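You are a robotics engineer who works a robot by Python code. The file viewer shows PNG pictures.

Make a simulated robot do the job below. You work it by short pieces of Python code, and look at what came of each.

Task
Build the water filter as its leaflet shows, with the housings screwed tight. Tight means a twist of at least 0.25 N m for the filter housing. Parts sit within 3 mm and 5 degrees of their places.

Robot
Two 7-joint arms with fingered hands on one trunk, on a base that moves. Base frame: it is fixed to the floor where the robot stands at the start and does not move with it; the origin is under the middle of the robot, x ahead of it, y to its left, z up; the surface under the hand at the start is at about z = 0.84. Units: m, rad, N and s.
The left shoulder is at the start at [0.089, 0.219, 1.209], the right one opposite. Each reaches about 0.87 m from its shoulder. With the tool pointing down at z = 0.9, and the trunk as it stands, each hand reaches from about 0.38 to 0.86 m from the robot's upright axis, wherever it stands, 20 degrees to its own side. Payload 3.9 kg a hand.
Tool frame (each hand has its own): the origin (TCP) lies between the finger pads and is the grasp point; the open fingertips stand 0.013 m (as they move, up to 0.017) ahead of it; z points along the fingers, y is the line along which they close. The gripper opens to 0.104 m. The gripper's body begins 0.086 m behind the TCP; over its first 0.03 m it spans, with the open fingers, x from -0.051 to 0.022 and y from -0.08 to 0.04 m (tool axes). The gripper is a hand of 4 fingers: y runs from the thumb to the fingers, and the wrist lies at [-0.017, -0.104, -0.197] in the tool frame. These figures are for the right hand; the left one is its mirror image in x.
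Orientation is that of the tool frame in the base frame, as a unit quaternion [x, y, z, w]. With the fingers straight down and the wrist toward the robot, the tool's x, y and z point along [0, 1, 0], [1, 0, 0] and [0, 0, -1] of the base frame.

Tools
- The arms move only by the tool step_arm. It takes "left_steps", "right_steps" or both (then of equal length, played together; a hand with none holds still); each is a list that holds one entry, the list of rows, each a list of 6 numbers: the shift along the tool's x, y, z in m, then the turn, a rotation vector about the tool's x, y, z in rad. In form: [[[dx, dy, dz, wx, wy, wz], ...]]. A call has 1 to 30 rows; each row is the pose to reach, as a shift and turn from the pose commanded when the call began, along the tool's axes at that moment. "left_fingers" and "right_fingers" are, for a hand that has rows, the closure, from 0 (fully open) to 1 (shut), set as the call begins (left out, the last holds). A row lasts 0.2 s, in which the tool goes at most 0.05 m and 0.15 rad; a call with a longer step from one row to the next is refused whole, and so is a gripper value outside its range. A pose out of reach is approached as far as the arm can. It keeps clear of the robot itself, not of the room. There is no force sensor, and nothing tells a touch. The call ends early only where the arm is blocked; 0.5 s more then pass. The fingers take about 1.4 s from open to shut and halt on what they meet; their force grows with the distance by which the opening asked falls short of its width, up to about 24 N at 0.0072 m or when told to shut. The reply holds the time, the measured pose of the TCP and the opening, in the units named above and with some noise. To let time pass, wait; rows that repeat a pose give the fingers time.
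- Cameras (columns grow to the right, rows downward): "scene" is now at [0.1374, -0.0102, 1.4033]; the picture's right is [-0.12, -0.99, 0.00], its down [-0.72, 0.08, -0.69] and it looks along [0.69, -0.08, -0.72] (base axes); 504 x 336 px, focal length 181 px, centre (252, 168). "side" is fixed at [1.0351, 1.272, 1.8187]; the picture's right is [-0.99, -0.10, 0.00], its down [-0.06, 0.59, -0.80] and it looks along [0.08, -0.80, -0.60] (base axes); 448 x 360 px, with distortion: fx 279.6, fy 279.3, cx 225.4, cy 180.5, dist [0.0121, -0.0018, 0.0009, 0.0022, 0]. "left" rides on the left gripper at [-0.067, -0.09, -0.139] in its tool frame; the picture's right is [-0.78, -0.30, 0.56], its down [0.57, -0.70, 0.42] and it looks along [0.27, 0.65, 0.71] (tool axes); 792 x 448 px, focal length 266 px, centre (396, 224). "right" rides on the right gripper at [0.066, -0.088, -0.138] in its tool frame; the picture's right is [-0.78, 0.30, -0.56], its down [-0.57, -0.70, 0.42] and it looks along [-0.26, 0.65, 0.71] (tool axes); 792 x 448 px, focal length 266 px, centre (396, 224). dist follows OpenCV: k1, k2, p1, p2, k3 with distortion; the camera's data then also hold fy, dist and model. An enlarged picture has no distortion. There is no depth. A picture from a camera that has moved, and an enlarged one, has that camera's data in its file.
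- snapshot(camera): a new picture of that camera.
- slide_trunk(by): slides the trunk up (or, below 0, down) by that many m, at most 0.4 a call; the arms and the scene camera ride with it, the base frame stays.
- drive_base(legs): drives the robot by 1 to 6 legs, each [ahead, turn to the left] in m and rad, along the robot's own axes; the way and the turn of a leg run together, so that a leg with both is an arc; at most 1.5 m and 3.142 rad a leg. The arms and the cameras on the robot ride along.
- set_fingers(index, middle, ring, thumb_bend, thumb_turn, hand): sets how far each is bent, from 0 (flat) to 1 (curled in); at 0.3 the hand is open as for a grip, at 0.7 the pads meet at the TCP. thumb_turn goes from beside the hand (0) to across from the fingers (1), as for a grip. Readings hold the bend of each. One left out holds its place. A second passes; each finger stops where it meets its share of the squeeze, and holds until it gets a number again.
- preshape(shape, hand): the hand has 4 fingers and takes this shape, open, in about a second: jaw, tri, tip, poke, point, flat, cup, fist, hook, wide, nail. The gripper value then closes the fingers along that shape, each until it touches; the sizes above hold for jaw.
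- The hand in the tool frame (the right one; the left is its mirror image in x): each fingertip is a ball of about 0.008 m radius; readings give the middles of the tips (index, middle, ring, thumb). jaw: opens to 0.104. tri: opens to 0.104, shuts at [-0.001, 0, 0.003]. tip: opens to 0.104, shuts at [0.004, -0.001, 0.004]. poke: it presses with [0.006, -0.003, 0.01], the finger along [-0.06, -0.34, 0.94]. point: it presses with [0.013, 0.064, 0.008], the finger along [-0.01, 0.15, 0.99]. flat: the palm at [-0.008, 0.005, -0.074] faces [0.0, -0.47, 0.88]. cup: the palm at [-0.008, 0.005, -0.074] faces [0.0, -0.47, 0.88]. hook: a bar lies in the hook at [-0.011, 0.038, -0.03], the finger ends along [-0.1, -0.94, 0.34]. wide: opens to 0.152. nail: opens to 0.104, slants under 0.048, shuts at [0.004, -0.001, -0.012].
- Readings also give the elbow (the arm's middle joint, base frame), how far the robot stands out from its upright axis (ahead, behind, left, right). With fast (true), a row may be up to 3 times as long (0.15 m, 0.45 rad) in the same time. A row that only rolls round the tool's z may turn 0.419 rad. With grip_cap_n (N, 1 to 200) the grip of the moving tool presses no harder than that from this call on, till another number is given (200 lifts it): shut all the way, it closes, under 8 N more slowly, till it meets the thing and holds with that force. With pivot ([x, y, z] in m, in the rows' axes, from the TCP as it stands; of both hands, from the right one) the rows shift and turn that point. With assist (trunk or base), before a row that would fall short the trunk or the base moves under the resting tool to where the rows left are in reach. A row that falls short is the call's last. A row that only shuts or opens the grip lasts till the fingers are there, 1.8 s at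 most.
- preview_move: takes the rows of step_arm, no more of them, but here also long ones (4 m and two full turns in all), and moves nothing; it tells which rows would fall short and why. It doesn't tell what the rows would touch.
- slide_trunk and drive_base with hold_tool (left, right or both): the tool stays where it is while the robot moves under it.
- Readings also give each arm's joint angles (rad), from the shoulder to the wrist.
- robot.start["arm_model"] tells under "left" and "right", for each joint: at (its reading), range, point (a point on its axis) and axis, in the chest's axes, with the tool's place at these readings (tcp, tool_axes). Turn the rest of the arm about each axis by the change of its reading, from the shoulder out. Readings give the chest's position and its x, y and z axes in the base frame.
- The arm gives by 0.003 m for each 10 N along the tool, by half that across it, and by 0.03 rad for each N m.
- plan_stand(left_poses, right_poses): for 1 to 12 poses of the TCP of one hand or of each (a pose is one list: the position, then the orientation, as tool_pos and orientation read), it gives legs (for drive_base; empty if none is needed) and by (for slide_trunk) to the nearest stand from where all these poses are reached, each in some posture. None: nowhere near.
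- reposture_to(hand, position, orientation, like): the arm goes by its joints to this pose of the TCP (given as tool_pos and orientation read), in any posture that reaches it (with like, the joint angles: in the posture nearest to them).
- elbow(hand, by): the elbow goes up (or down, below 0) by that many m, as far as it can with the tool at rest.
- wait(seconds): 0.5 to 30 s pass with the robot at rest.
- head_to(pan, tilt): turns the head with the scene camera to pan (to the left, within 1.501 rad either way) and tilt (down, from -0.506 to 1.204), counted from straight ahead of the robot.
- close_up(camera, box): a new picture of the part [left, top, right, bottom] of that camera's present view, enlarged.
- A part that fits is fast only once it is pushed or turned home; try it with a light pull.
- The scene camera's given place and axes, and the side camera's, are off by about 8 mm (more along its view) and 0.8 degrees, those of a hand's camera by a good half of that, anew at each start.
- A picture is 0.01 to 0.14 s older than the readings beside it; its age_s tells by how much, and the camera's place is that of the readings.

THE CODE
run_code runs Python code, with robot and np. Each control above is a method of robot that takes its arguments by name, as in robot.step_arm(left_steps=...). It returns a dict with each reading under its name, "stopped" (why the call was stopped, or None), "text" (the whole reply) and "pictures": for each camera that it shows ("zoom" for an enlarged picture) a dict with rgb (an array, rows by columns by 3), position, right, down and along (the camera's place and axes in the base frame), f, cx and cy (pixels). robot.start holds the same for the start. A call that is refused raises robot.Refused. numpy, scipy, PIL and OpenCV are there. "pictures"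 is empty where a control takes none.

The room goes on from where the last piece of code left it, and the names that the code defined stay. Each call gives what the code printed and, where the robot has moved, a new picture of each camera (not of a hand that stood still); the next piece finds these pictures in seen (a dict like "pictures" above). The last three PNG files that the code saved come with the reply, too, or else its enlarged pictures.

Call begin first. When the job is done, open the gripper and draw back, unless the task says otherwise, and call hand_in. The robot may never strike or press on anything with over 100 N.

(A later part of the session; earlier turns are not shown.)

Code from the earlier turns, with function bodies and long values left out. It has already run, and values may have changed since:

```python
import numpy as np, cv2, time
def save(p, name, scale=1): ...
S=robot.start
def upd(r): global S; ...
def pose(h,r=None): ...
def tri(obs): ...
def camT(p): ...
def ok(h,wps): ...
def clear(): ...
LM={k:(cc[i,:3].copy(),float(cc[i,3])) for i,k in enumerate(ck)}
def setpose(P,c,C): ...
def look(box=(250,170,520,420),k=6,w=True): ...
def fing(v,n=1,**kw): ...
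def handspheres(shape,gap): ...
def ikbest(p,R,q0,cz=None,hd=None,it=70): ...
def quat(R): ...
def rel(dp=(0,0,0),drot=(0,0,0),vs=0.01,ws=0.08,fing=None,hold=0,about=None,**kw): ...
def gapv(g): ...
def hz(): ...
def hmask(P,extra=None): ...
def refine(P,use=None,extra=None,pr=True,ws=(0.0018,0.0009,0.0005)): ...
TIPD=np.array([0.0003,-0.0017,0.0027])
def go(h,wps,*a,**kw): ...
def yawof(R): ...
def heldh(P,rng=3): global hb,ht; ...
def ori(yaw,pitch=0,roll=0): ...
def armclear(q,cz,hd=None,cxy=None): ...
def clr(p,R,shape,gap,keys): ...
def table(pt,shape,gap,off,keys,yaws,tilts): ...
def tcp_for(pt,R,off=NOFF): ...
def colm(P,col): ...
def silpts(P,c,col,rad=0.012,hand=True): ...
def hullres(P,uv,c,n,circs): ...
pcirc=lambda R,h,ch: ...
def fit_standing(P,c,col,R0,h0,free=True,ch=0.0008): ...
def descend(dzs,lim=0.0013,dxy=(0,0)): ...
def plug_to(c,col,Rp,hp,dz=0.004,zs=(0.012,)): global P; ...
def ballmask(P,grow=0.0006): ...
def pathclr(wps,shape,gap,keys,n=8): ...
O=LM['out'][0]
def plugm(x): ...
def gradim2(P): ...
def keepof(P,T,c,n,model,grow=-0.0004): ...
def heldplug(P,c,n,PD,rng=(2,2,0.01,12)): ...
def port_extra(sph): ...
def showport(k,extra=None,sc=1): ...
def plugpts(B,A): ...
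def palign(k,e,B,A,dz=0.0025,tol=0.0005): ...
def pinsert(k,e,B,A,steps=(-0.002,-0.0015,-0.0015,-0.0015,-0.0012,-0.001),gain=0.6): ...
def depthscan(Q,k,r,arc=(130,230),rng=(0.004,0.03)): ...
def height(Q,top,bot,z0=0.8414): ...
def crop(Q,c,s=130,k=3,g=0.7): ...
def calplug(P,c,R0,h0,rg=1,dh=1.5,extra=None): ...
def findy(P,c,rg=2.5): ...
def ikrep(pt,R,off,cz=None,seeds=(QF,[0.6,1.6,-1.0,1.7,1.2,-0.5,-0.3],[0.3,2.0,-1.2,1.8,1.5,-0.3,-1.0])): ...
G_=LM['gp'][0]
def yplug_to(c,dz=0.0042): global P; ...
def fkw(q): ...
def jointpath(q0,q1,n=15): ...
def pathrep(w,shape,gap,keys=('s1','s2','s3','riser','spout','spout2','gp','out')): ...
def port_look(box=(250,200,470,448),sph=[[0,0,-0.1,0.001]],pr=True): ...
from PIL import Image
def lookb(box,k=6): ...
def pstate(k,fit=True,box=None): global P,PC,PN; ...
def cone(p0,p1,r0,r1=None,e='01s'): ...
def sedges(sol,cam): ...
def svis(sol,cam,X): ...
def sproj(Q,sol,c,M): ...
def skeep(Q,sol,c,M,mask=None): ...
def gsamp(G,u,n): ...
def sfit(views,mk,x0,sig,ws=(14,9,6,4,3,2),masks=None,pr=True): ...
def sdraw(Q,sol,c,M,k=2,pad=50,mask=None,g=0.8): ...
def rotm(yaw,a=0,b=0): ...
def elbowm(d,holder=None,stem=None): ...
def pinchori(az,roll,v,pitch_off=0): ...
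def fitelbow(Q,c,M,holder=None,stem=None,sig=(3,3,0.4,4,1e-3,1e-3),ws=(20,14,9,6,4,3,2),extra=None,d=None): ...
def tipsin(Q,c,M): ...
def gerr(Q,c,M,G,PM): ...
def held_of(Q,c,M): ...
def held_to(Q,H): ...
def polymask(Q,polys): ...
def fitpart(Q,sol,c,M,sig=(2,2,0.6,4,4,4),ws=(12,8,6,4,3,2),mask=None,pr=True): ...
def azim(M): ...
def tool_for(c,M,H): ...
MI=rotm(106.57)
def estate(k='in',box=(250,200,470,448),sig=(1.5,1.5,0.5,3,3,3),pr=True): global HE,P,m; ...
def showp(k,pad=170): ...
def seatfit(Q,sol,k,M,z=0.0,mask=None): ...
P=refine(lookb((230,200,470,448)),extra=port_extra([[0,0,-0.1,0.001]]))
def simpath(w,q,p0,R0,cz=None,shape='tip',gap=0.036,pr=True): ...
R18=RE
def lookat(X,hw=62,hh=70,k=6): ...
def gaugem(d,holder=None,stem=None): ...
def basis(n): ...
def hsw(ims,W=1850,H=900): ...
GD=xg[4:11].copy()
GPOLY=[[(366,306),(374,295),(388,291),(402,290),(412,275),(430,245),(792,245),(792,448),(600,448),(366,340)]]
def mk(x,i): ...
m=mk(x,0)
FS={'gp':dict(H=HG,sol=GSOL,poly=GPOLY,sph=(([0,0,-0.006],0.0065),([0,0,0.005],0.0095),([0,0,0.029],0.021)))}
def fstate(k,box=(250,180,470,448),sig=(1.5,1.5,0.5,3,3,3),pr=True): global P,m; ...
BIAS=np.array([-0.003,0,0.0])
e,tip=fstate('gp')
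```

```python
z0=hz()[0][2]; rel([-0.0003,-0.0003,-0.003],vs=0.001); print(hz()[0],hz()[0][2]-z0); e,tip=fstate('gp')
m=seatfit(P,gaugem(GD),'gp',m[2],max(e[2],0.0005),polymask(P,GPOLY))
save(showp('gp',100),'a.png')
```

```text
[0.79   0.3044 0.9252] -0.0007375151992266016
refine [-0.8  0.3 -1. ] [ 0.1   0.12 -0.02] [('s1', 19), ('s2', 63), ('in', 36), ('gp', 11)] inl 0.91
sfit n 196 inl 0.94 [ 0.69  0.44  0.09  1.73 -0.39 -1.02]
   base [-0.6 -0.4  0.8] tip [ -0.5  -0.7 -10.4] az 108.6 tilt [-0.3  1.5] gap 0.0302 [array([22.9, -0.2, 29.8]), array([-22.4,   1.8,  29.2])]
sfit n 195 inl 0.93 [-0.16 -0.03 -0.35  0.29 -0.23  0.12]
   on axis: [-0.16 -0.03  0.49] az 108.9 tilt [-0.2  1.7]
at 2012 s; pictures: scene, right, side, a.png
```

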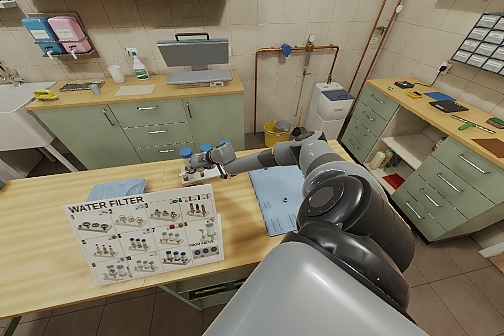

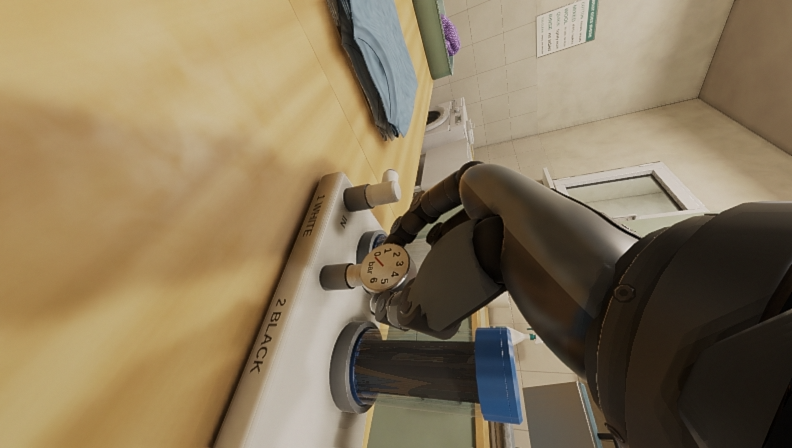

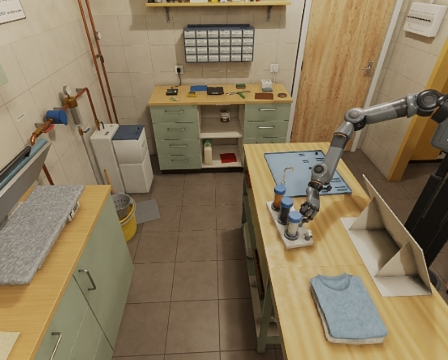

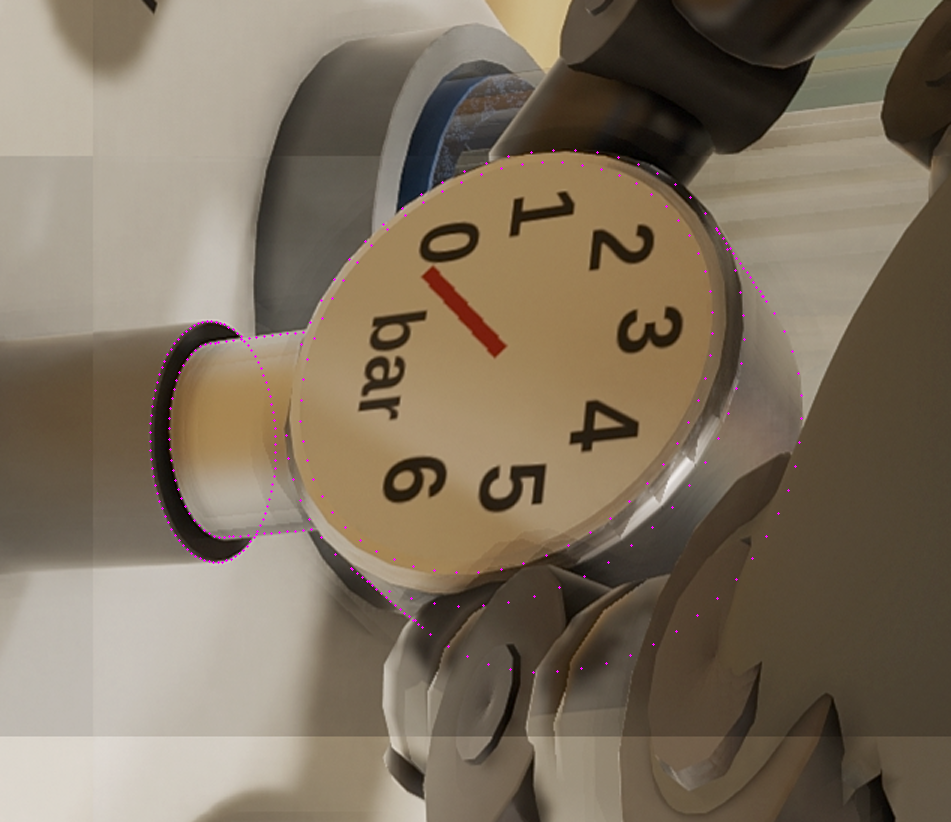

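```python
rel([0,-0.0003,0],[0,0,-2.3],vs=0.001,about=G_+[0.003,0,0.03]); e,tip=fstate('gp',pr=False)
print(hz()[0])
if abs(azim(m[2])-106.57)<1.5:
    z0=hz()[0][2]; rel([0,0,-0.003],vs=0.001,fing=1.0,grip_cap_n=9); print(hz()[0],hz()[0][2]-z0); e,tip=fstate('gp',pr=False)
m=seatfit(P,gaugem(GD),'gp',m[2],max(e[2],0.0005),polymask(P,GPOLY))
save(showp('gp',100),'a.png')
```

```text
base [-0.4 -0.1  0.6] tip [ -0.4  -0.1 -10.6] az 105.6 tilt [ 0.2 -0.3] gap 0.0305 [array([22.9,  0.4, 28.2]), array([-22.8,   0.6,  29.5])]
[0.7896 0.3036 0.9221]
[0.7899 0.3035 0.9212] -0.0008450481456148129
   base [ 1.8  0.5 -0.9] tip [  1.8   0.5 -12.1] az 105.6 tilt [ 0.1 -0.1] gap 0.0288 [array([22. ,  0.2, 27.9]), array([-22.5,   0.7,  27. ])]
sfit n 186 inl 0.98 [ 0.85 -0.28 -0.72 -0.63  0.83 -0.19]
   on axis: [ 0.85 -0.28 -0.22] az 104.9 tilt [-0.1 -0.9]
at 2017 s; pictures: scene, side, a.png
```

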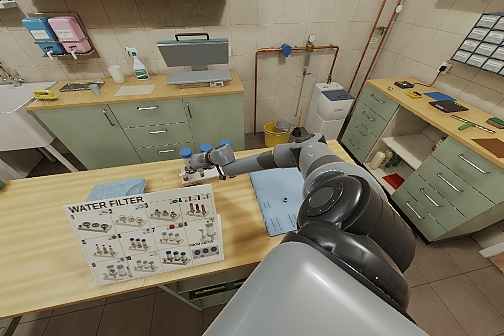

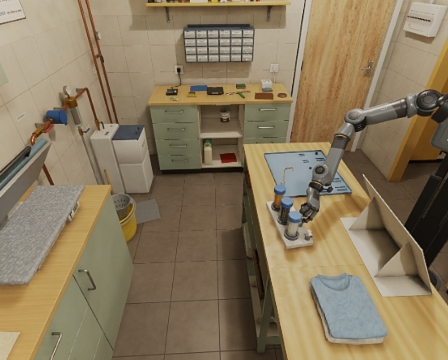

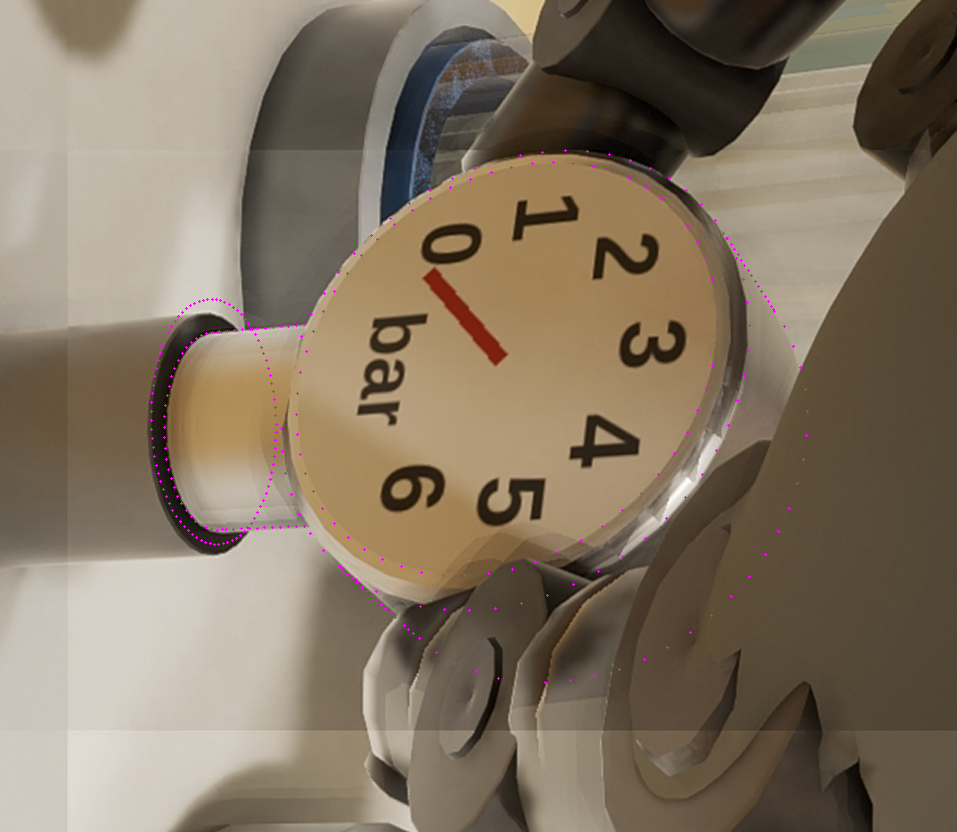

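```python
def lookb(box,k=6):
    Q=look(box,k); c,C=camT(Q); return setpose(Q,c+BIAS,C)
def refine2(Q,ex,pr=True):
    best=None
    for d in ([0,0,0],[-0.0012,0,0.0006],[0.0012,0,-0.0006],[0,0.001,0],[0,-0.001,0]):
        c,C=camT(Q); r=refine(setpose(Q,c+np.array(d),C),extra=port_extra(ex),pr=False)
        if best is None or r.get('inl',0)>best.get('inl',0): best=r
        if best.get('inl',0)>0.9: break
    if pr: print('pose inl %.2f'%best.get('inl',0),((np.array(best['position'])-Q['position'])*1000).round(1))
    return best
def seatlook(k,sol,M,poly=None,box=(250,180,470,448),z=0.0006):
    global P,m
    Q=lookb(box); t,R=pose('right'); ex=[[*(R.T@(LM[k][0]+M@np.array(p)-t)),r] for p,r in FS[k]['sph'][1:]]
    P=refine2(Q,ex); mask=polymask(P,poly) if poly else hmask(P)
    m=fitpart(P,sol,LM[k][0]+[0,0,z],M,sig=(1,1,3,3,2,2),ws=(25,16,10,6,4,3,2),mask=mask,pr=False)
    m=seatfit(P,sol,k,m[2],m[1][2]-LM[k][0][2],mask); print('   tips',tipsin(P,*m[1:]),P['gap']); return m
rel([0,0,0.002],vs=0.001); fing(1.0,3,grip_cap_n=3); print(hz()[0]); m=seatlook('gp',gaugem(GD),MI,GPOLY)
rel([0,0,0.003],vs=0.001); print(hz()[0]); m=seatlook('gp',gaugem(GD),MI,GPOLY)
save(showp('gp',100),'a.png')
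```

```text
[0.7895 0.3043 0.9215]
pose inl 0.90 [-0.4  0.1  0.5]
sfit n 192 inl 0.99 [-0.16 -0.01 -0.15  0.15 -0.14  0.04]
   on axis: [-0.16 -0.01  0.55] az 105.6 tilt [ 0.2 -0.2]
   tips [array([22.5,  0.6, 26.8]), array([-22.9,   2.1,  27.3])] 0.027
[0.7904 0.3042 0.9233]
pose inl 0.90 [-0.6  0.2  0.2]
sfit n 200 inl 0.99 [-0.2  -0.03 -0.15  0.17 -0.11  0.03]
   on axis: [-0.2  -0.03  0.61] az 105.7 tilt [ 0.2 -0.2]
   tips [array([22.4, -0.2, 28.4]), array([-23.4,   1.7,  28.4])] 0.0278
at 2021 s; pictures: scene, side, a.png
```

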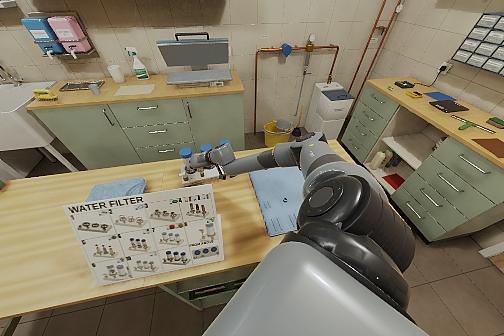

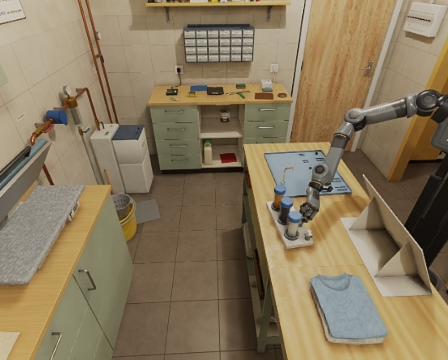

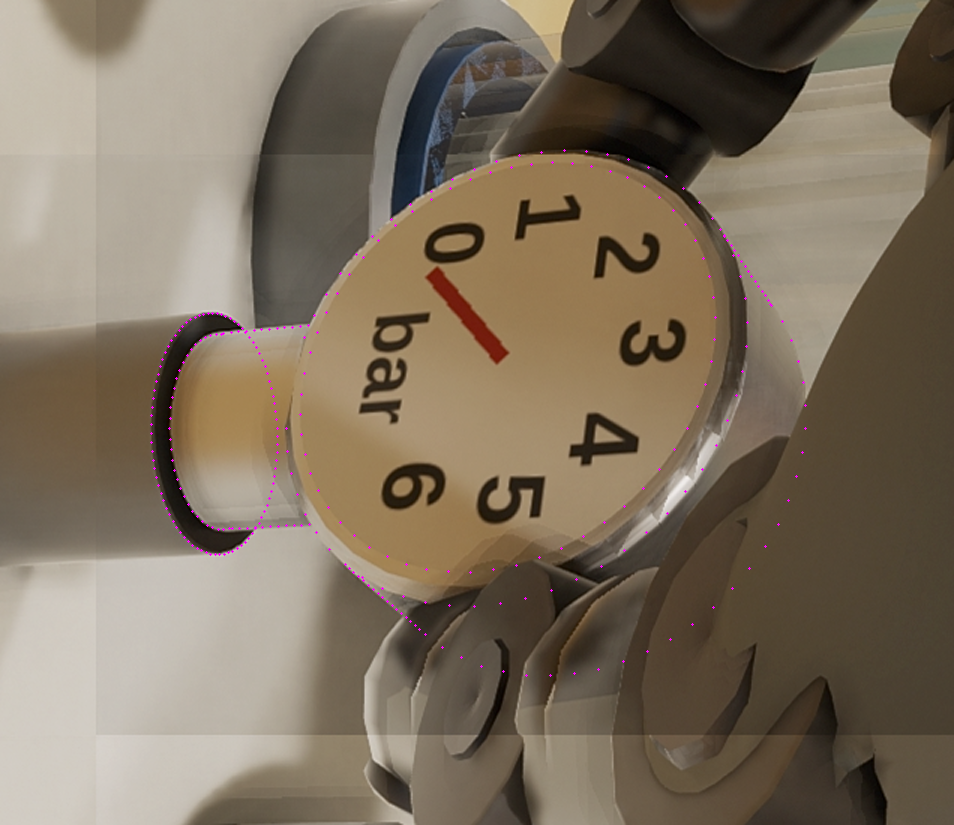

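```python
rel([0,0,0.002],vs=0.001); print(hz()[0]); m=seatlook('gp',gaugem(GD),MI,GPOLY)
if m[1][2]-G_[2]<0.0012:
    fing(gapv(0.054),3); t,R=pose('right'); rel(-R[:,2]*0.035,vs=0.007)
    m=seatlook('gp',gaugem(GD),MI,None,box=(230,150,470,448))
save(showp('gp',170),'a.png')
```

```text
[0.7904 0.3042 0.9266]
pose inl 0.90 [0.  0.4 0.2]
sfit n 206 inl 0.99 [-0.24 -0.03 -0.18  0.1  -0.13  0.05]
   on axis: [-0.24 -0.03  0.61] az 105.6 tilt [ 0.1 -0.2]
   tips [array([22.5, -0.5, 31.2]), array([-24. ,   0.2,  31.6])] 0.0282
pose inl 0.86 [-1.4  0.1 -0.7]
sfit n 222 inl 0.98 [-0.09  0.06 -0.02  0.02 -0.06 -0.04]
   on axis: [-0.09  0.06  0.4 ] az 105.5 tilt [0.4 0.1]
   tips [array([35.2, 17.5, 61.2]), array([-35.6,  23.1,  58.3])] 0.0547
at 2026 s; pictures: scene, right, side, a.png
```

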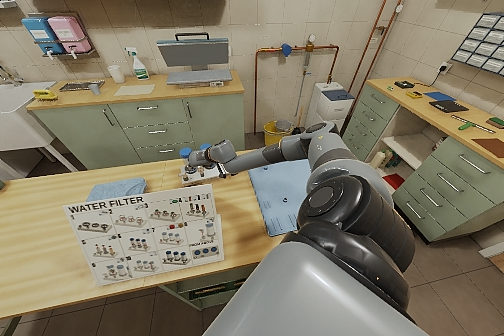

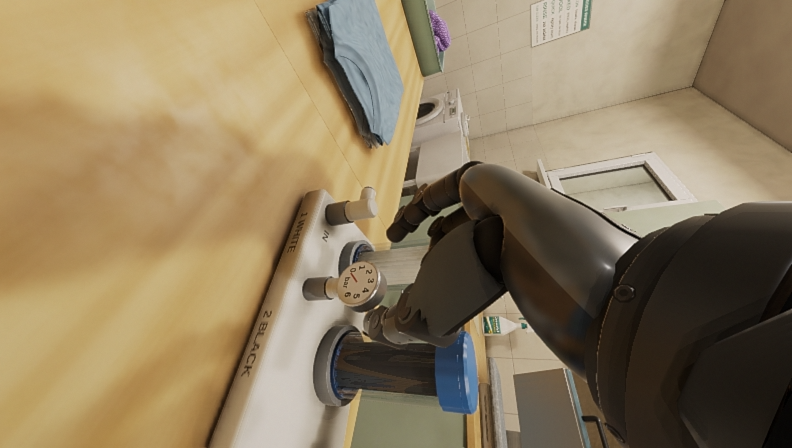

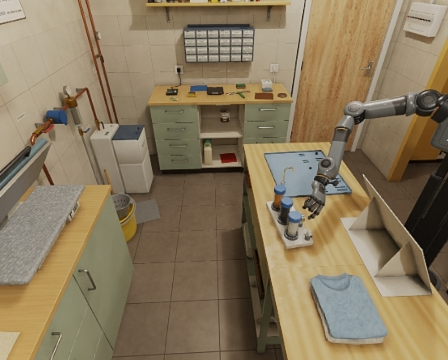

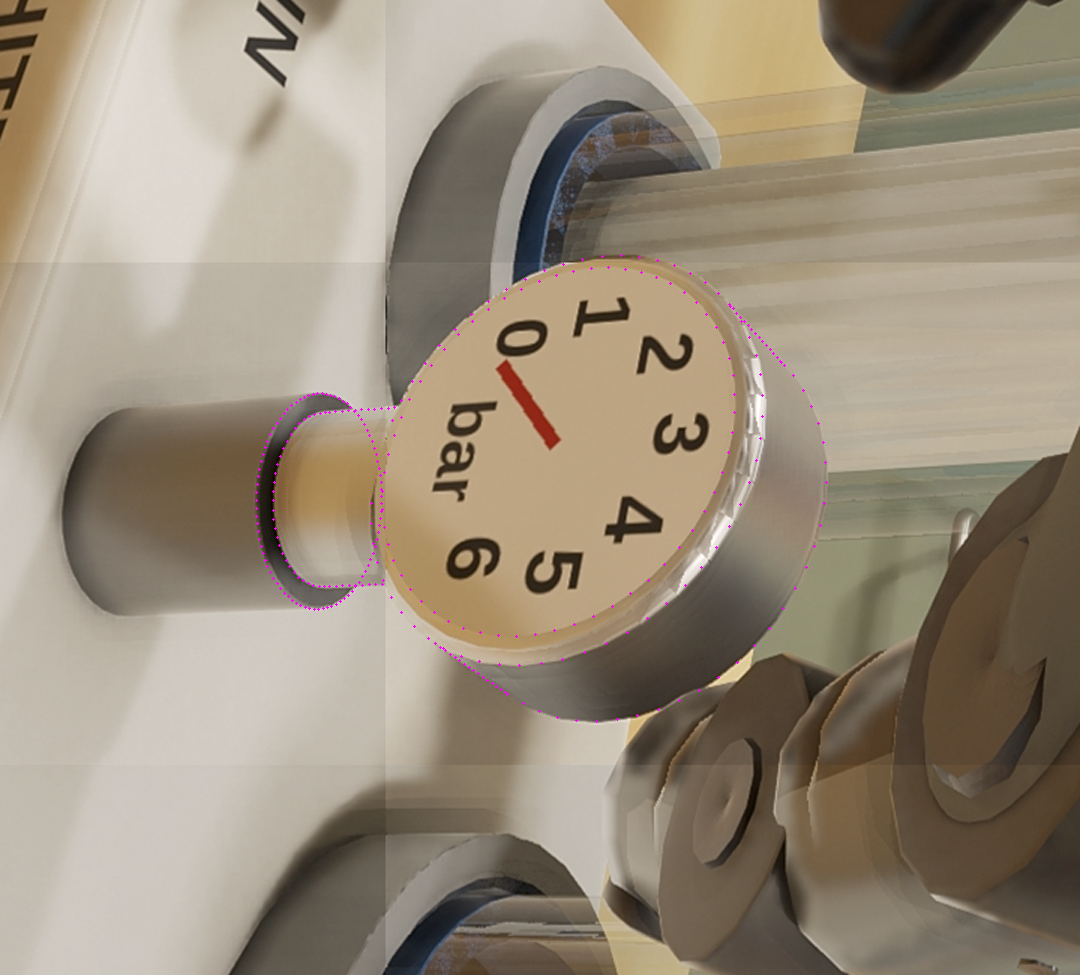

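```python
FR=np.array([0.8465,-0.0204,0.8535])
def faucet_pts(c,az):
    d=np.array([np.cos(np.radians(az)),np.sin(np.radians(az)),0]); L=[c+[0,0,z] for z in np.arange(0.026,0.09,0.005)]
    L+=[c+d*0.0205*(1-np.cos(a))+np.array([0,0,0.088+0.0205*np.sin(a)]) for a in np.linspace(0,np.pi,12)]+[c+d*0.041+[0,0,z] for z in (0.083,0.078)]
    return np.array(L)
def selfclr(p,R,gap,c,az):
    Hs=handspheres('tip',gap); X=p+Hs[:,:3]@R.T; F=faucet_pts(c,az); return (np.linalg.norm(X[:,None]-F[None],axis=2).min(1)-Hs[:,3]).min()-0.004,(X[:,2]-Hs[:,3]).min()
FI=np.array([0.0093,0.017,0.0036])+TIPD; FT=np.array([0.0001,-0.019,0.003])+TIPD; FM=(FI+FT)/2
for az in (16.6,5,-5):
    for roll in (-25,-32,-40):
        Rf,x=pinchori(az,roll,FI-FT); p=O+[0,0,0.015]-Rf@FM; sc=selfclr(p,Rf,0.04,O,196.6)
        print(az,roll,x.round(1),'s3 %d'%(clr(p,Rf,'tip',0.04,('s3',))[0]*1000),'self %d low %d'%(sc[0]*1000,(sc[1]-O[2])*1000))
Rf,x=pinchori(10,-35,FI-FT); QN=[0.46,2.0,-0.94,1.6,-1.59,0.64,-2.0]
for cz in (1.2625,1.3412):
    for pt in (FR+[0,0,0.015],O+[0,0,0.015],O+[0,0,0.05]):
        print(cz,ikrep(pt,Rf,FM,cz=cz,seeds=(QN,[0.5,1.0,-0.5,1.2,-1.0,0.8,-1.5],[0.2,0.6,0.2,1.2,-1.0,0.8,-1.0])))
Image.fromarray(np.zeros((10,10,3),np.uint8)).save('x.png')
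```

```text
16.6 -25 [ 3.2 -5.3] s3 10 self 2 low 7
16.6 -32 [ 4.  -6.9] s3 10 self 10 low 6
16.6 -40 [ 5.1 -8.6] s3 10 self 14 low 3
5 -25 [-8.4 -5.3] s3 16 self -5 low 7
5 -32 [-7.6 -6.9] s3 16 self 2 low 6
5 -40 [-6.5 -8.6] s3 16 self 11 low 3
-5 -25 [-18.4  -5.3] s3 21 self -12 low 7
-5 -32 [-17.6  -6.9] s3 21 self -4 low 6
-5 -40 [-16.5  -8.6] s3 21 self 4 low 3
1.2625 m-0.04 j7 leaf 0.385/0.318 el [ 0.43 -0.22  1.1 ] q[-0.1  1.   0.3  1.  -1.6  0.7 -3. ]
1.2625 m0.61 j7 leaf 0.287/0.216 el [ 0.5  -0.2   1.19] q[ 0.2  1.3 -0.5  1.2 -1.5  0.4 -2.4]
1.2625 m0.66 j7 leaf 0.287/0.214 el [ 0.5  -0.21  1.21] q[ 0.2  1.4 -0.5  1.3 -1.5  0.5 -2.3]
1.3412 m-0.33 j7 leaf 0.363/0.318 el [ 0.44 -0.17  1.14] q[ 0.   0.8  0.3  0.7 -1.6  0.7 -3.3]
1.3412 m0.37 j7 leaf 0.280/0.216 el [ 0.49 -0.17  1.2 ] q[ 0.2  1.1 -0.4  1.  -1.6  0.4 -2.6]
1.3412 m0.50 j7 leaf 0.284/0.214 el [ 0.49 -0.18  1.22] q[ 0.1  1.1 -0.4  1.1 -1.6  0.5 -2.5]
at 2026 s; pictures: x.png
```

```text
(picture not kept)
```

```python
SD=(QN,[0.5,1.0,-0.5,1.2,-1.0,0.8,-1.5],[0.2,0.6,0.2,1.2,-1.0,0.8,-1.0])
for az,roll in ((11.5,-32),(3,-36),(-3,-38)):
    Rf,x=pinchori(az,roll,FI-FT)
    for cz in (1.12,1.17,1.22):
        print(az,roll,cz,ikrep(FR+[0,0,0.015],Rf,FM,cz=cz,seeds=SD))
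        print('      port',ikrep(O+[0,0,0.015],pinchori(az+5,roll,FI-FT)[0],FM,cz=cz,seeds=SD))
Image.fromarray(np.zeros((10,10,3),np.uint8)).save('x.png')
```

```text
11.5 -32 1.12 m0.24 j7 leaf 0.346/0.313 el [ 0.44 -0.26  1.03] q[-0.3  1.2  0.4  1.2 -1.6  0.9 -2.8]
      port m0.55 j7 leaf 0.296/0.217 el [ 0.5  -0.21  1.07] q[ 0.1  1.4 -0.1  1.3 -1.6  0.8 -2.4]
11.5 -32 1.17 m0.17 j7 leaf 0.364/0.313 el [ 0.44 -0.25  1.06] q[-0.3  1.2  0.3  1.2 -1.6  0.8 -2.8]
      port m0.52 j7 leaf 0.295/0.217 el [ 0.5  -0.21  1.1 ] q[ 0.1  1.3 -0.1  1.3 -1.6  0.7 -2.5]
11.5 -32 1.22 m0.08 j7 leaf 0.379/0.313 el [ 0.44 -0.24  1.09] q[-0.2  1.1  0.3  1.1 -1.6  0.8 -2.9]
      port m0.46 j7 leaf 0.294/0.217 el [ 0.5  -0.2   1.13] q[ 0.1  1.3 -0.2  1.2 -1.6  0.7 -2.5]
3 -36 1.12 m0.46 j7 leaf 0.348/0.312 el [ 0.43 -0.27  1.04] q[-0.4  1.2  0.4  1.3 -1.6  0.8 -2.5]
      port m0.81 j7 leaf 0.288/0.216 el [ 0.49 -0.22  1.08] q[ 0.   1.4 -0.   1.4 -1.7  0.8 -2.2]
3 -36 1.17 m0.39 j7 leaf 0.366/0.312 el [ 0.43 -0.26  1.07] q[-0.3  1.2  0.3  1.3 -1.6  0.7 -2.6]
      port m0.79 j7 leaf 0.287/0.216 el [ 0.5  -0.22  1.15] q[ 0.1  1.5 -0.4  1.4 -1.5  0.5 -2.2]
3 -36 1.22 m0.29 j7 leaf 0.383/0.312 el [ 0.43 -0.25  1.1 ] q[-0.3  1.1  0.2  1.2 -1.6  0.7 -2.7]
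      port m0.75 j7 leaf 0.286/0.216 el [ 0.5  -0.21  1.18] q[ 0.2  1.4 -0.5  1.3 -1.5  0.5 -2.3]
-3 -38 1.12 m0.64 j7 leaf 0.349/0.309 el [ 0.42 -0.28  1.04] q[-0.5  1.2  0.4  1.4 -1.7  0.7 -2.4]
      port m1.02 j7 leaf 0.277/0.213 el [ 0.49 -0.23  1.09] q[-0.   1.5 -0.   1.5 -1.8  0.7 -2. ]
-3 -38 1.17 m0.59 j7 leaf 0.368/0.309 el [ 0.43 -0.28  1.1 ] q[-0.4  1.3  0.3  1.3 -1.5  0.6 -2.4]
      port m1.02 j7 leaf 0.277/0.213 el [ 0.49 -0.22  1.12] q[ 0.   1.4 -0.1  1.4 -1.8  0.6 -2. ]
-3 -38 1.22 m0.50 j7 leaf 0.386/0.309 el [ 0.42 -0.26  1.11] q[-0.3  1.1  0.2  1.2 -1.6  0.6 -2.5]
      port m1.05 j2 leaf 0.276/0.213 el [ 0.51 -0.21  1.2 ] q[ 0.2  1.5 -0.6  1.4 -1.6  0.4 -1.9]
at 2026 s; pictures: x.png
```

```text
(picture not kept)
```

```python
t,R=pose('right')
w=[(np.array([0.755,0.27,0.985]),R),(np.array([0.748,0.22,0.99]),R18),(np.array([0.73,0.10,1.02]),R18),(np.array([0.73,0.06,1.10]),R18)]
q=simpath(w,S['right_joint angles'],t,R,gap=0.055)
if ok('right',w): go('right',w,vs=0.025,ws=0.07); print(clear())
Rn=ori(0,0,0); pn=np.array([0.74,-0.06,1.12]); r=ikbest(pn,Rn,[0.46,2.3,-0.94,1.86,-1.59,0.64,-2.38],it=40); print(r)
print(jointpath(S['right_joint angles'],r[0]))
Image.fromarray(np.zeros((10,10,3),np.uint8)).save('x.png')
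```

```text
[0.755 0.27  0.985] [ 0.58  1.34 -1.17  1.63  0.03 -0.14  0.69] m 0.88 dq 0.02 leaf 0.153 hand 0.085 clr 32s1 el [ 0.53 -0.15  1.29]
[0.748 0.22  0.99 ] [ 1.2   1.51 -1.94  1.67  0.36  0.09  0.79] m 0.63 dq 0.10 leaf 0.161 hand 0.085 clr 68s2 el [ 0.55 -0.13  1.38]
[0.73 0.1  1.02] [ 1.15  1.86 -1.97  1.86  0.27  0.24  0.72] m 0.60 dq 0.04 leaf 0.216 hand 0.113 clr 73s2 el [ 0.49 -0.21  1.42]
[0.73 0.06 1.1 ] [ 1.19  2.09 -1.88  1.86 -0.22  0.45  1.18] m 0.48 dq 0.07 leaf 0.291 hand 0.161 clr 119spout el [ 0.45 -0.25  1.45]
right at [0.7306 0.0596 1.1001] err mm [ 0.6 -0.4  0.1] deg [-0.   -0.05  0.01] gap 0.0547 t 2029.5
elbow [ 0.447 -0.249  1.441] leaf 0.350 q [1.314, 2.086, -1.984, 1.843, -0.274, 0.459, 1.229]
(array([ 0.8335,  2.2988, -1.3595,  1.9306, -1.7093,  0.5973, -2.1618]), np.float64(0.2667896828327443), 2, array([ 0.402 , -0.251 ,  1.4963]))
leaf 0.18 minz 1.081 x 0.73..0.76 y -0.06..0.06
at 2029 s; pictures: scene, right, side, x.png
```

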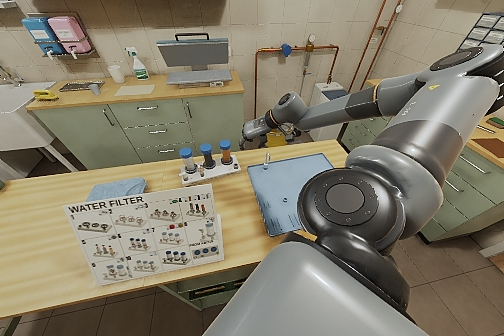

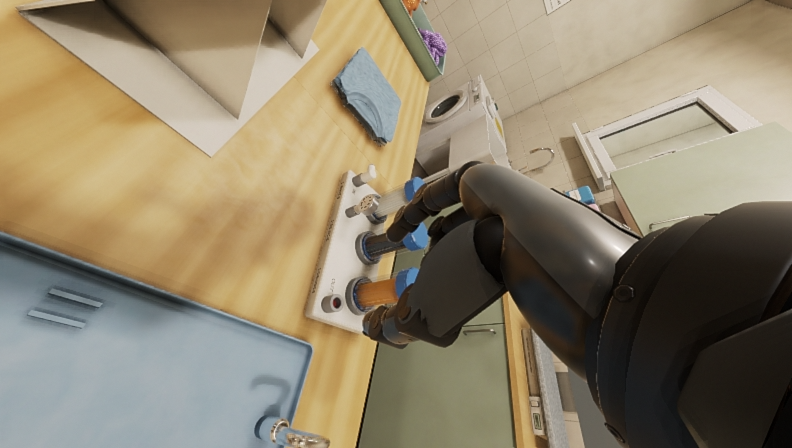

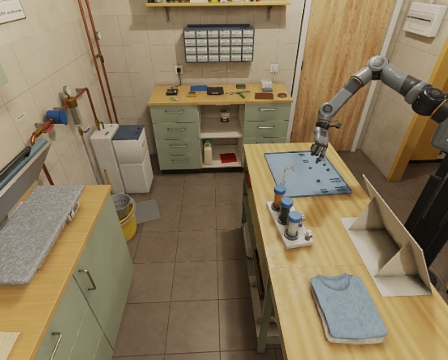

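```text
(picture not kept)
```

```python
Rf,x=pinchori(5,-36,FI-FT); print(x)
Rh=ori(-12,0,-15); pn=np.array([0.78,-0.06,1.22]); cz0=S['chest position'][2]
r=ikbest(pn,Rh,[-0.2,1.5,0.0,1.5,-1.6,0.7,-2.4],it=6); print(r)
print(jointpath(S['right_joint angles'],r[0]))
q2=simpath([(np.array([0.82,-0.05,0.99]),Rf),(FR+[0,-0.03,0.04]-Rf@FM,Rf),(FR+[0,0,0.015]-Rf@FM,Rf)],r[0],pn-[0,0,0.17],Rh,cz=cz0-0.17)
Image.fromarray(np.zeros((10,10,3),np.uint8)).save('x.png')
```

```text
[-7.1092 -7.7857]
(array([-0.7578,  1.3222,  1.0016,  1.7335, -1.9308,  1.2376, -2.2726]), np.float64(0.3940875825255967), 1, array([ 0.3991, -0.3064,  1.3259]))
leaf 0.08 minz 1.096 x 0.67..0.78 y -0.06..0.24
[ 0.82 -0.05  0.99] [-0.51  1.18  0.71  1.44 -1.63  1.   -2.55] m 0.41 dq 0.04 leaf 0.359 hand 0.253 clr 20spout el [ 0.41 -0.29  1.09]
[ 0.848 -0.058  0.895] [-0.34  1.08  0.5   1.23 -1.63  0.88 -2.75] m 0.25 dq 0.03 leaf 0.368 hand 0.311 clr 1spout el [ 0.42 -0.26  1.05]
[ 0.848 -0.028  0.87 ] [-0.28  1.06  0.41  1.24 -1.69  0.82 -2.7 ] m 0.26 dq 0.01 leaf 0.366 hand 0.314 clr -9spout2 el [ 0.42 -0.25  1.04]
at 2029 s; pictures: x.png
```

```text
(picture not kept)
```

```python
pn1=np.array([0.74,-0.06,1.12]); r1=ikbest(pn1,Rn,[0.46,2.3,-0.94,1.86,-1.59,0.64,-2.38],it=0); print(r1, jointpath(S['right_joint angles'],r1[0]))
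r2=ikbest(pn,Rh,[-0.2,1.7,0.0,1.6,-1.6,0.7,-2.4],it=0); print(r2,jointpath(r1[0],r2[0]))
Image.fromarray(np.zeros((10,10,3),np.uint8)).save('x.png')
```

```text
(array([ 0.4434,  2.3499, -1.0823,  1.919 , -1.5854,  0.4668, -2.1426]), np.float64(0.2157547381807423), 2, array([ 0.4074, -0.2226,  1.526 ])) leaf 0.18 minz 1.080 x 0.73..0.77 y -0.06..0.06
(array([-0.8381,  1.3549,  1.0309,  1.7274, -1.892 ,  1.1929, -2.2554]), np.float64(0.3138645138807279), 1, array([ 0.3969, -0.3086,  1.3408])) leaf 0.15 minz 1.096 x 0.71..0.78 y -0.06..0.12
at 2029 s; pictures: x.png
```

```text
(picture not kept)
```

```python
pn=np.array([0.80,-0.07,1.22]); r2=ikbest(pn,Rh,[-0.2,1.7,0.0,1.6,-1.6,0.7,-2.4],it=0); print(r2,jointpath(r1[0],r2[0]))
rr=upd(robot.reposture_to(hand='right',position=[float(x) for x in pn1],orientation=quat(Rn),like=[float(x) for x in r1[0]])); print(rr['stopped'],hz()[0],clear())
rr=upd(robot.reposture_to(hand='right',position=[float(x) for x in pn],orientation=quat(Rh),like=[float(x) for x in r2[0]])); print(rr['stopped'],hz()[0],clear())
print(rr['text'][-900:])
Image.fromarray(np.zeros((10,10,3),np.uint8)).save('x.png')
```

```text
(array([-0.8184,  1.3904,  0.9969,  1.6361, -1.863 ,  1.1589, -2.3076]), np.float64(0.33347506461046006), 1, array([ 0.4052, -0.3038,  1.3454])) leaf 0.16 minz 1.102 x 0.73..0.80 y -0.07..0.11
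None [ 0.7414 -0.0594  1.12  ] elbow [ 0.407 -0.223  1.526] leaf 0.361 q [0.435, 2.354, -1.072, 1.92, -1.581, 0.464, -2.142]
None [ 0.7999 -0.0696  1.2203] elbow [ 0.407 -0.306  1.341] leaf 0.450 q [-0.817, 1.398, 1.009, 1.634, -1.862, 1.176, -2.306]
.0023], [0.0108, 0.0596, 0.0039], [0.0351, 0.06, 0.0001], [-0.0004, -0.0596, 0.0008]]
left_joint angles: [1.401, 1.436, -0.45, 1.534, 1.47, -1.827, 0.408]
left_elbow: [-0.1161, 0.542, 1.4332]
right_tool_pos: [0.7993, -0.0694, 1.2202]
right_orientation: [0.772, 0.623, 0.101, -0.081]
right_finger_gap: 0.0547
right_shape: tip
right_bend: [0.49, 0.93, 0.95, 0.49, 1.0]
right_fingertips: [[0.0093, 0.0343, 0.005], [-0.0116, -0.0032, -0.0461], [-0.0302, -0.0068, -0.0545], [-0.0006, -0.0361, 0.0033]]
right_joint angles: [-0.817, 1.398, 1.011, 1.634, -1.861, 1.176, -2.306]
right_elbow: [0.4058, -0.3066, 1.3418]
trunk travel left (down, up): [-0.795, 0.145]
robot x, y, heading: [0.0534, 0.0582, 0.8]
stands out: [0.629, 0.235, 0.532, 0.688]
chest position: [0.0573, 0.0564, 1.3379]
chest axes: [[0.6988, 0.7153, -0.0003], [-0.7153, 0.6988, 0.0001], [0.0003, 0.0002, 1.0]]
head pan, tilt: [-0.85, 0.799]
at 2038 s; pictures: scene, right, side, x.png
```

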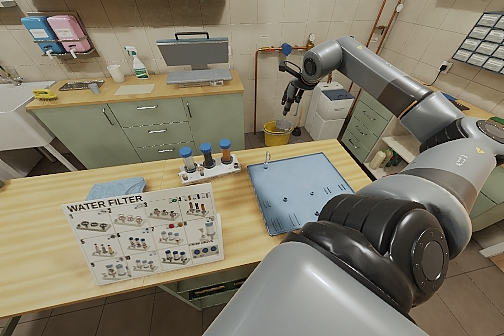

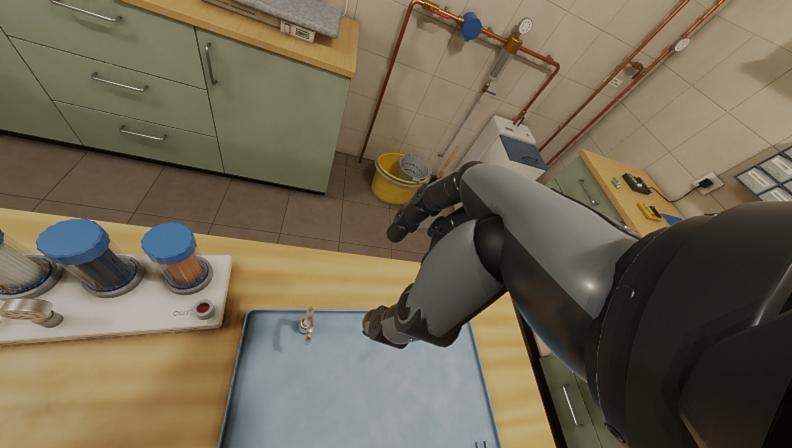

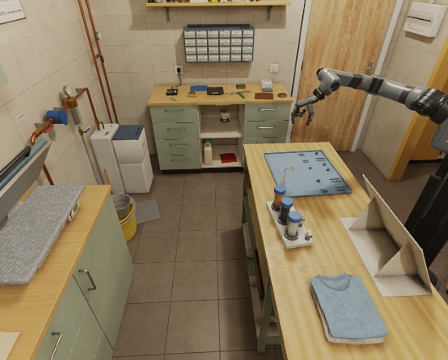

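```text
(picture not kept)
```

```python
upd(robot.slide_trunk(by=-0.16)); print(hz()[0],clear(),S['chest position'])
FC=np.array([0.83,-0.025,0.905]); FV=[]
t,R=pose('right')
views=[(np.array([0.80,-0.10,1.0]),ori(-12,0,-15)),(np.array([0.80,-0.11,0.93]),ori(10,25,-10)),(np.array([0.76,-0.02,0.93]),ori(-15,35,0))]
simpath(views,S['right_joint angles'],t,R,gap=0.055); print(ok('right',views))
Image.fromarray(np.zeros((10,10,3),np.uint8)).save('x.png')
```

```text
[ 0.8008 -0.0697  1.0604] elbow [ 0.407 -0.304  1.181] leaf 0.373 q [-0.787, 1.384, 0.988, 1.639, -1.88, 1.18, -2.306] [0.0562, 0.0573, 1.1838]
[ 0.8 -0.1  1. ] [-0.81  1.29  0.89  1.63 -1.91  1.04 -2.37] m 0.34 dq 0.02 leaf 0.373 hand 0.270 clr 62spout2 el [ 0.39 -0.31  1.16]
[ 0.8  -0.11  0.93] [-0.86  1.02  0.69  1.68 -1.83  0.35 -3.01] m -0.00 dq 0.13 leaf 0.379 hand 0.267 clr 51spout el [ 0.33 -0.33  1.11]
[ 0.76 -0.02  0.93] [-0.37  0.53  0.47  2.25 -3.42  1.21 -2.22] m -0.56 dq 0.30 leaf 0.189 hand 0.129 clr -9spout el [ 0.32 -0.22  0.95]
right hand would fall short: row 5 (row 5: joint 5 at its end (1 is at the shoulder); short by 0.044 m and 0.262 rad; another posture of the arm reaches the last pose; with assist the robot looks for a place from which the rows are in reach)
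right fingertips at the last pose, as now bent (base frame): [[0.792, -0.018, 0.946], [0.729, -0.023, 0.966], [0.717, -0.04, 0.97], [0.733, -0.013, 0.907]]
False
at 2041 s; pictures: scene, right, left, side, x.png
```

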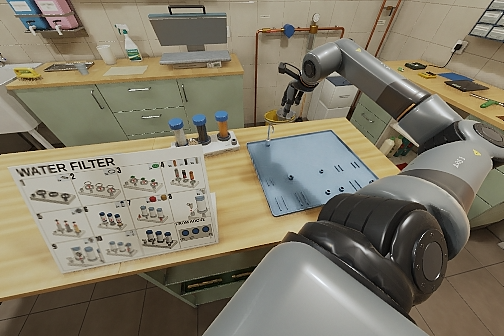

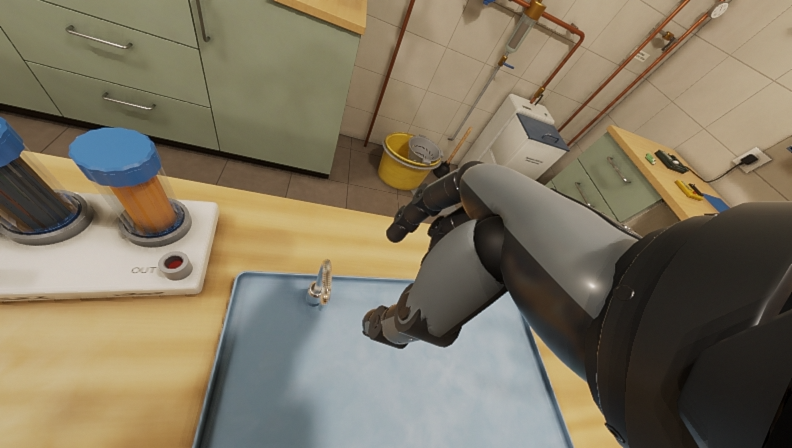

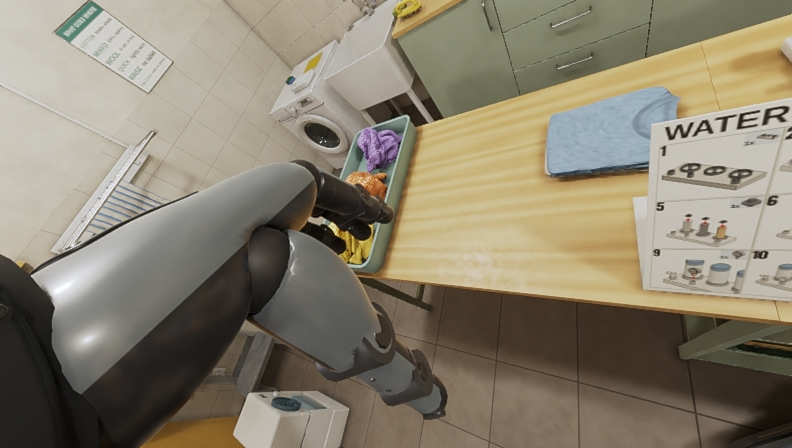

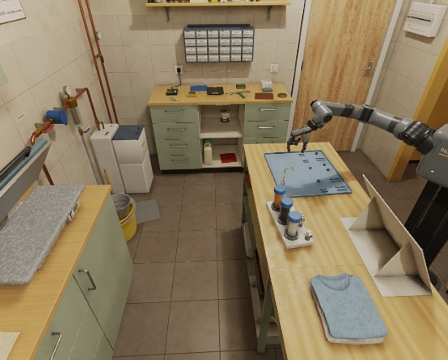

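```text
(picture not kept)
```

```python
t,R=pose('right')
views=[(np.array([0.81,-0.12,0.99]),ori(-12,-4,-28)),(np.array([0.80,-0.16,0.90]),ori(-14,-4,-30)),(np.array([0.845,-0.10,0.90]),Rf)]
simpath(views,S['right_joint angles'],t,R,gap=0.055)
if ok('right',views):
    FV=[]
    for v in views:
        go('right',[v],vs=0.025,ws=0.08); FV.append(lookat(np.array([0.832,-0.024,0.915]),90,100)); print(clear())
    save(hsw([Q['rgb'] for Q in FV]),'a.png')
```

```text
[ 0.81 -0.12  0.99] [-0.71  1.15  0.85  1.5  -1.71  0.98 -2.56] m 0.37 dq 0.03 leaf 0.378 hand 0.275 clr 72spout el [ 0.37 -0.31  1.12]
[ 0.8  -0.16  0.9 ] [-0.68  0.98  0.74  1.42 -1.7   0.83 -2.72] m 0.28 dq 0.02 leaf 0.380 hand 0.334 clr 76spout el [ 0.35 -0.31  1.08]
[ 0.845 -0.1    0.9  ] [-0.37  1.05  0.57  1.18 -1.59  0.91 -2.87] m 0.13 dq 0.03 leaf 0.374 hand 0.361 clr 47spout el [ 0.41 -0.27  1.06]
right at [ 0.8111 -0.1185  0.9876] err mm [ 1.1  1.5 -2.4] deg [0.11 0.13 0.13] gap 0.0547 t 2042.3
elbow [ 0.375 -0.312  1.119] leaf 0.381 q [-0.707, 1.154, 0.846, 1.492, -1.707, 0.977, -2.56]
right at [ 0.8003 -0.1632  0.9015] err mm [ 0.3 -3.2  1.5] deg [0.09 0.06 0.11] gap 0.0547 t 2043.9
elbow [ 0.345 -0.31   1.078] leaf 0.381 q [-0.689, 0.983, 0.745, 1.419, -1.689, 0.831, -2.731]
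right at [ 0.8443 -0.0986  0.8998] err mm [-0.7  1.4 -0.2] deg [-0.15  0.11 -0.06] gap 0.0547 t 2045.7
elbow [ 0.407 -0.271  1.062] leaf 0.374 q [-0.387, 1.058, 0.564, 1.187, -1.578, 0.901, -2.857]
at 2046 s; pictures: scene, right, side, a.png
```

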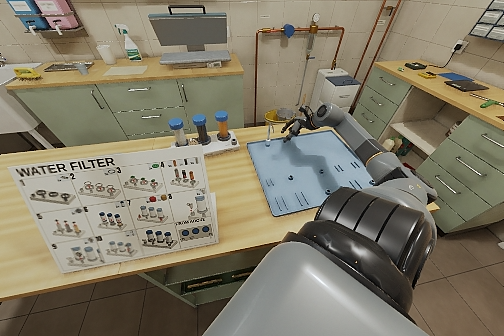

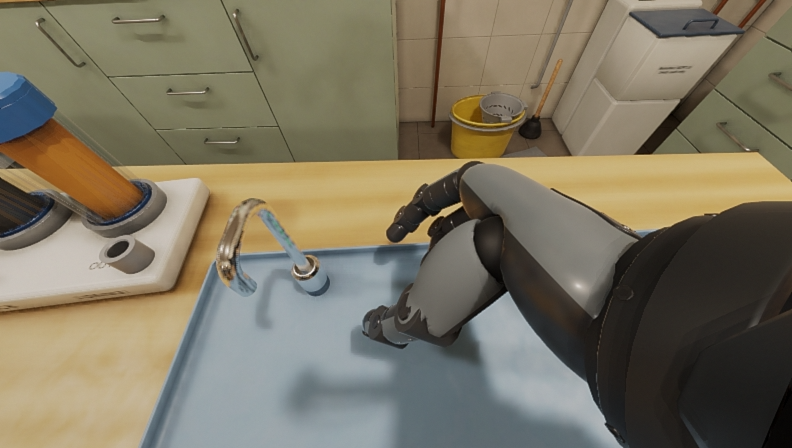

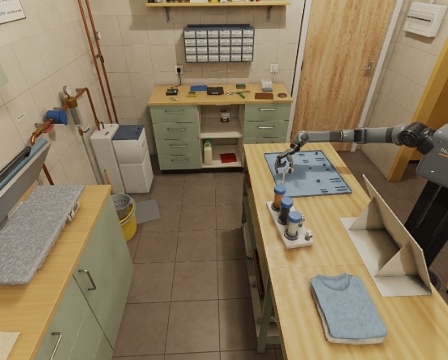

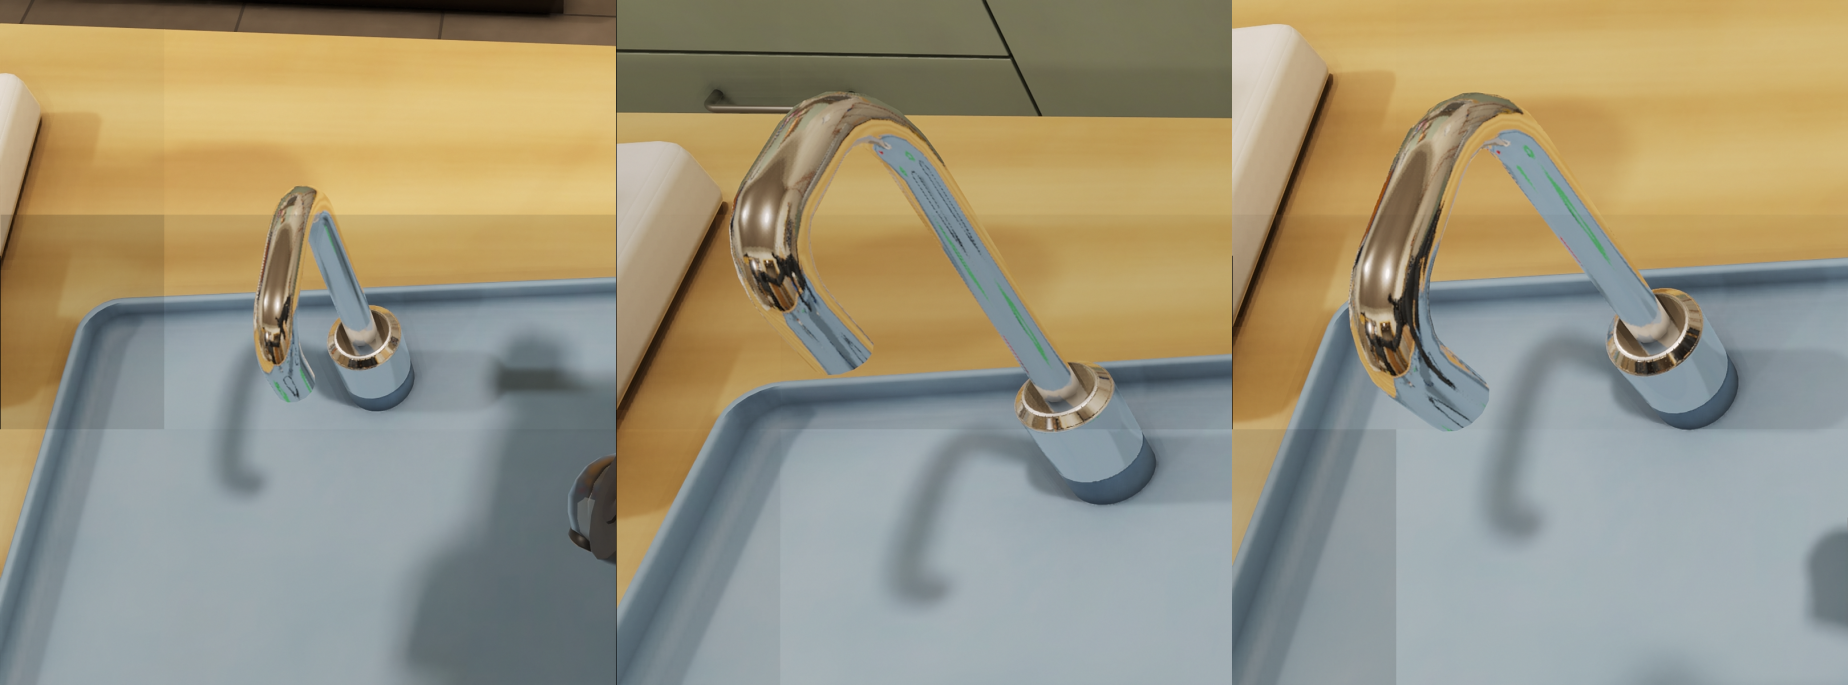

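```python
ct=tri([(FV[0],637,583),(FV[1],786,679),(FV[2],742,564)]); ot=tri([(FV[0],513,671),(FV[1],404,622),(FV[2],396,704)]); print(ct,ot)
dv=ot[0]-ct[0]; print(np.degrees(np.arctan2(dv[1],dv[0])),np.hypot(*dv[:2]))
def faucm(d,holder=None,stem=None,n=6):
    R,H,ch,rt,z1,ra,z2=np.array(d[:7])/1000   # spout along +y of the part
    sol=[cone([0,0,0],[0,0,H-ch],R),cone([0,0,H-ch],[0,0,H],R,R-ch,'1'),cone([0,0,H],[0,0,z1],rt,None,'s')]
    pts=[np.array([0,ra*(1-np.cos(a)),z1+ra*np.sin(a)]) for a in np.linspace(0,np.pi,n+1)]
    sol+=[cone(a,b,rt,None,'s') for a,b in zip(pts[:-1],pts[1:])]+[cone([0,2*ra,z2],[0,2*ra,z1],rt,None,'0s')]
    if holder: sol.append(cone([0,0,-holder/1000],[0,0,-0.0001],R+0.0002,None,'0'))
    if stem is not None: sol.append(cone([0,0,-stem[1]/1000],[0,0,0],stem[0]/1000,None,'0s'))
    return sol
def mk(x,i): return faucm(x[4:11],x[11]),np.array(x[:3])/1000+(np.r_[x[10+2*i:12+2*i],0]/1000 if i else 0),rotm(x[3])
x0=np.array([ct[0][0]*1000,ct[0][1]*1000,853.4,np.degrees(np.arctan2(dv[1],dv[0]))%360-90,11,ct[0][2]*1000-853.4,2,4.2,88,np.hypot(*dv[:2])*500,ot[0][2]*1000-853.4,11.4,0,0,0,0])
save(hsw([sdraw(Q,*mk(x0,i),k=2,pad=30) for i,Q in enumerate(FV)]),'a.png')
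```

```text
(array([ 0.849 , -0.0207,  0.8759]), [np.float64(0.0005989582118796537), np.float64(0.0005914525346106887), np.float64(0.000304450344640122)]) (array([ 0.8042, -0.0296,  0.9424]), [np.float64(0.00027918455297240466), np.float64(0.0008258828184279223), np.float64(0.0005572103696529736)])
-168.6718731751366 0.04566899198916233
at 2046 s; pictures: a.png
```

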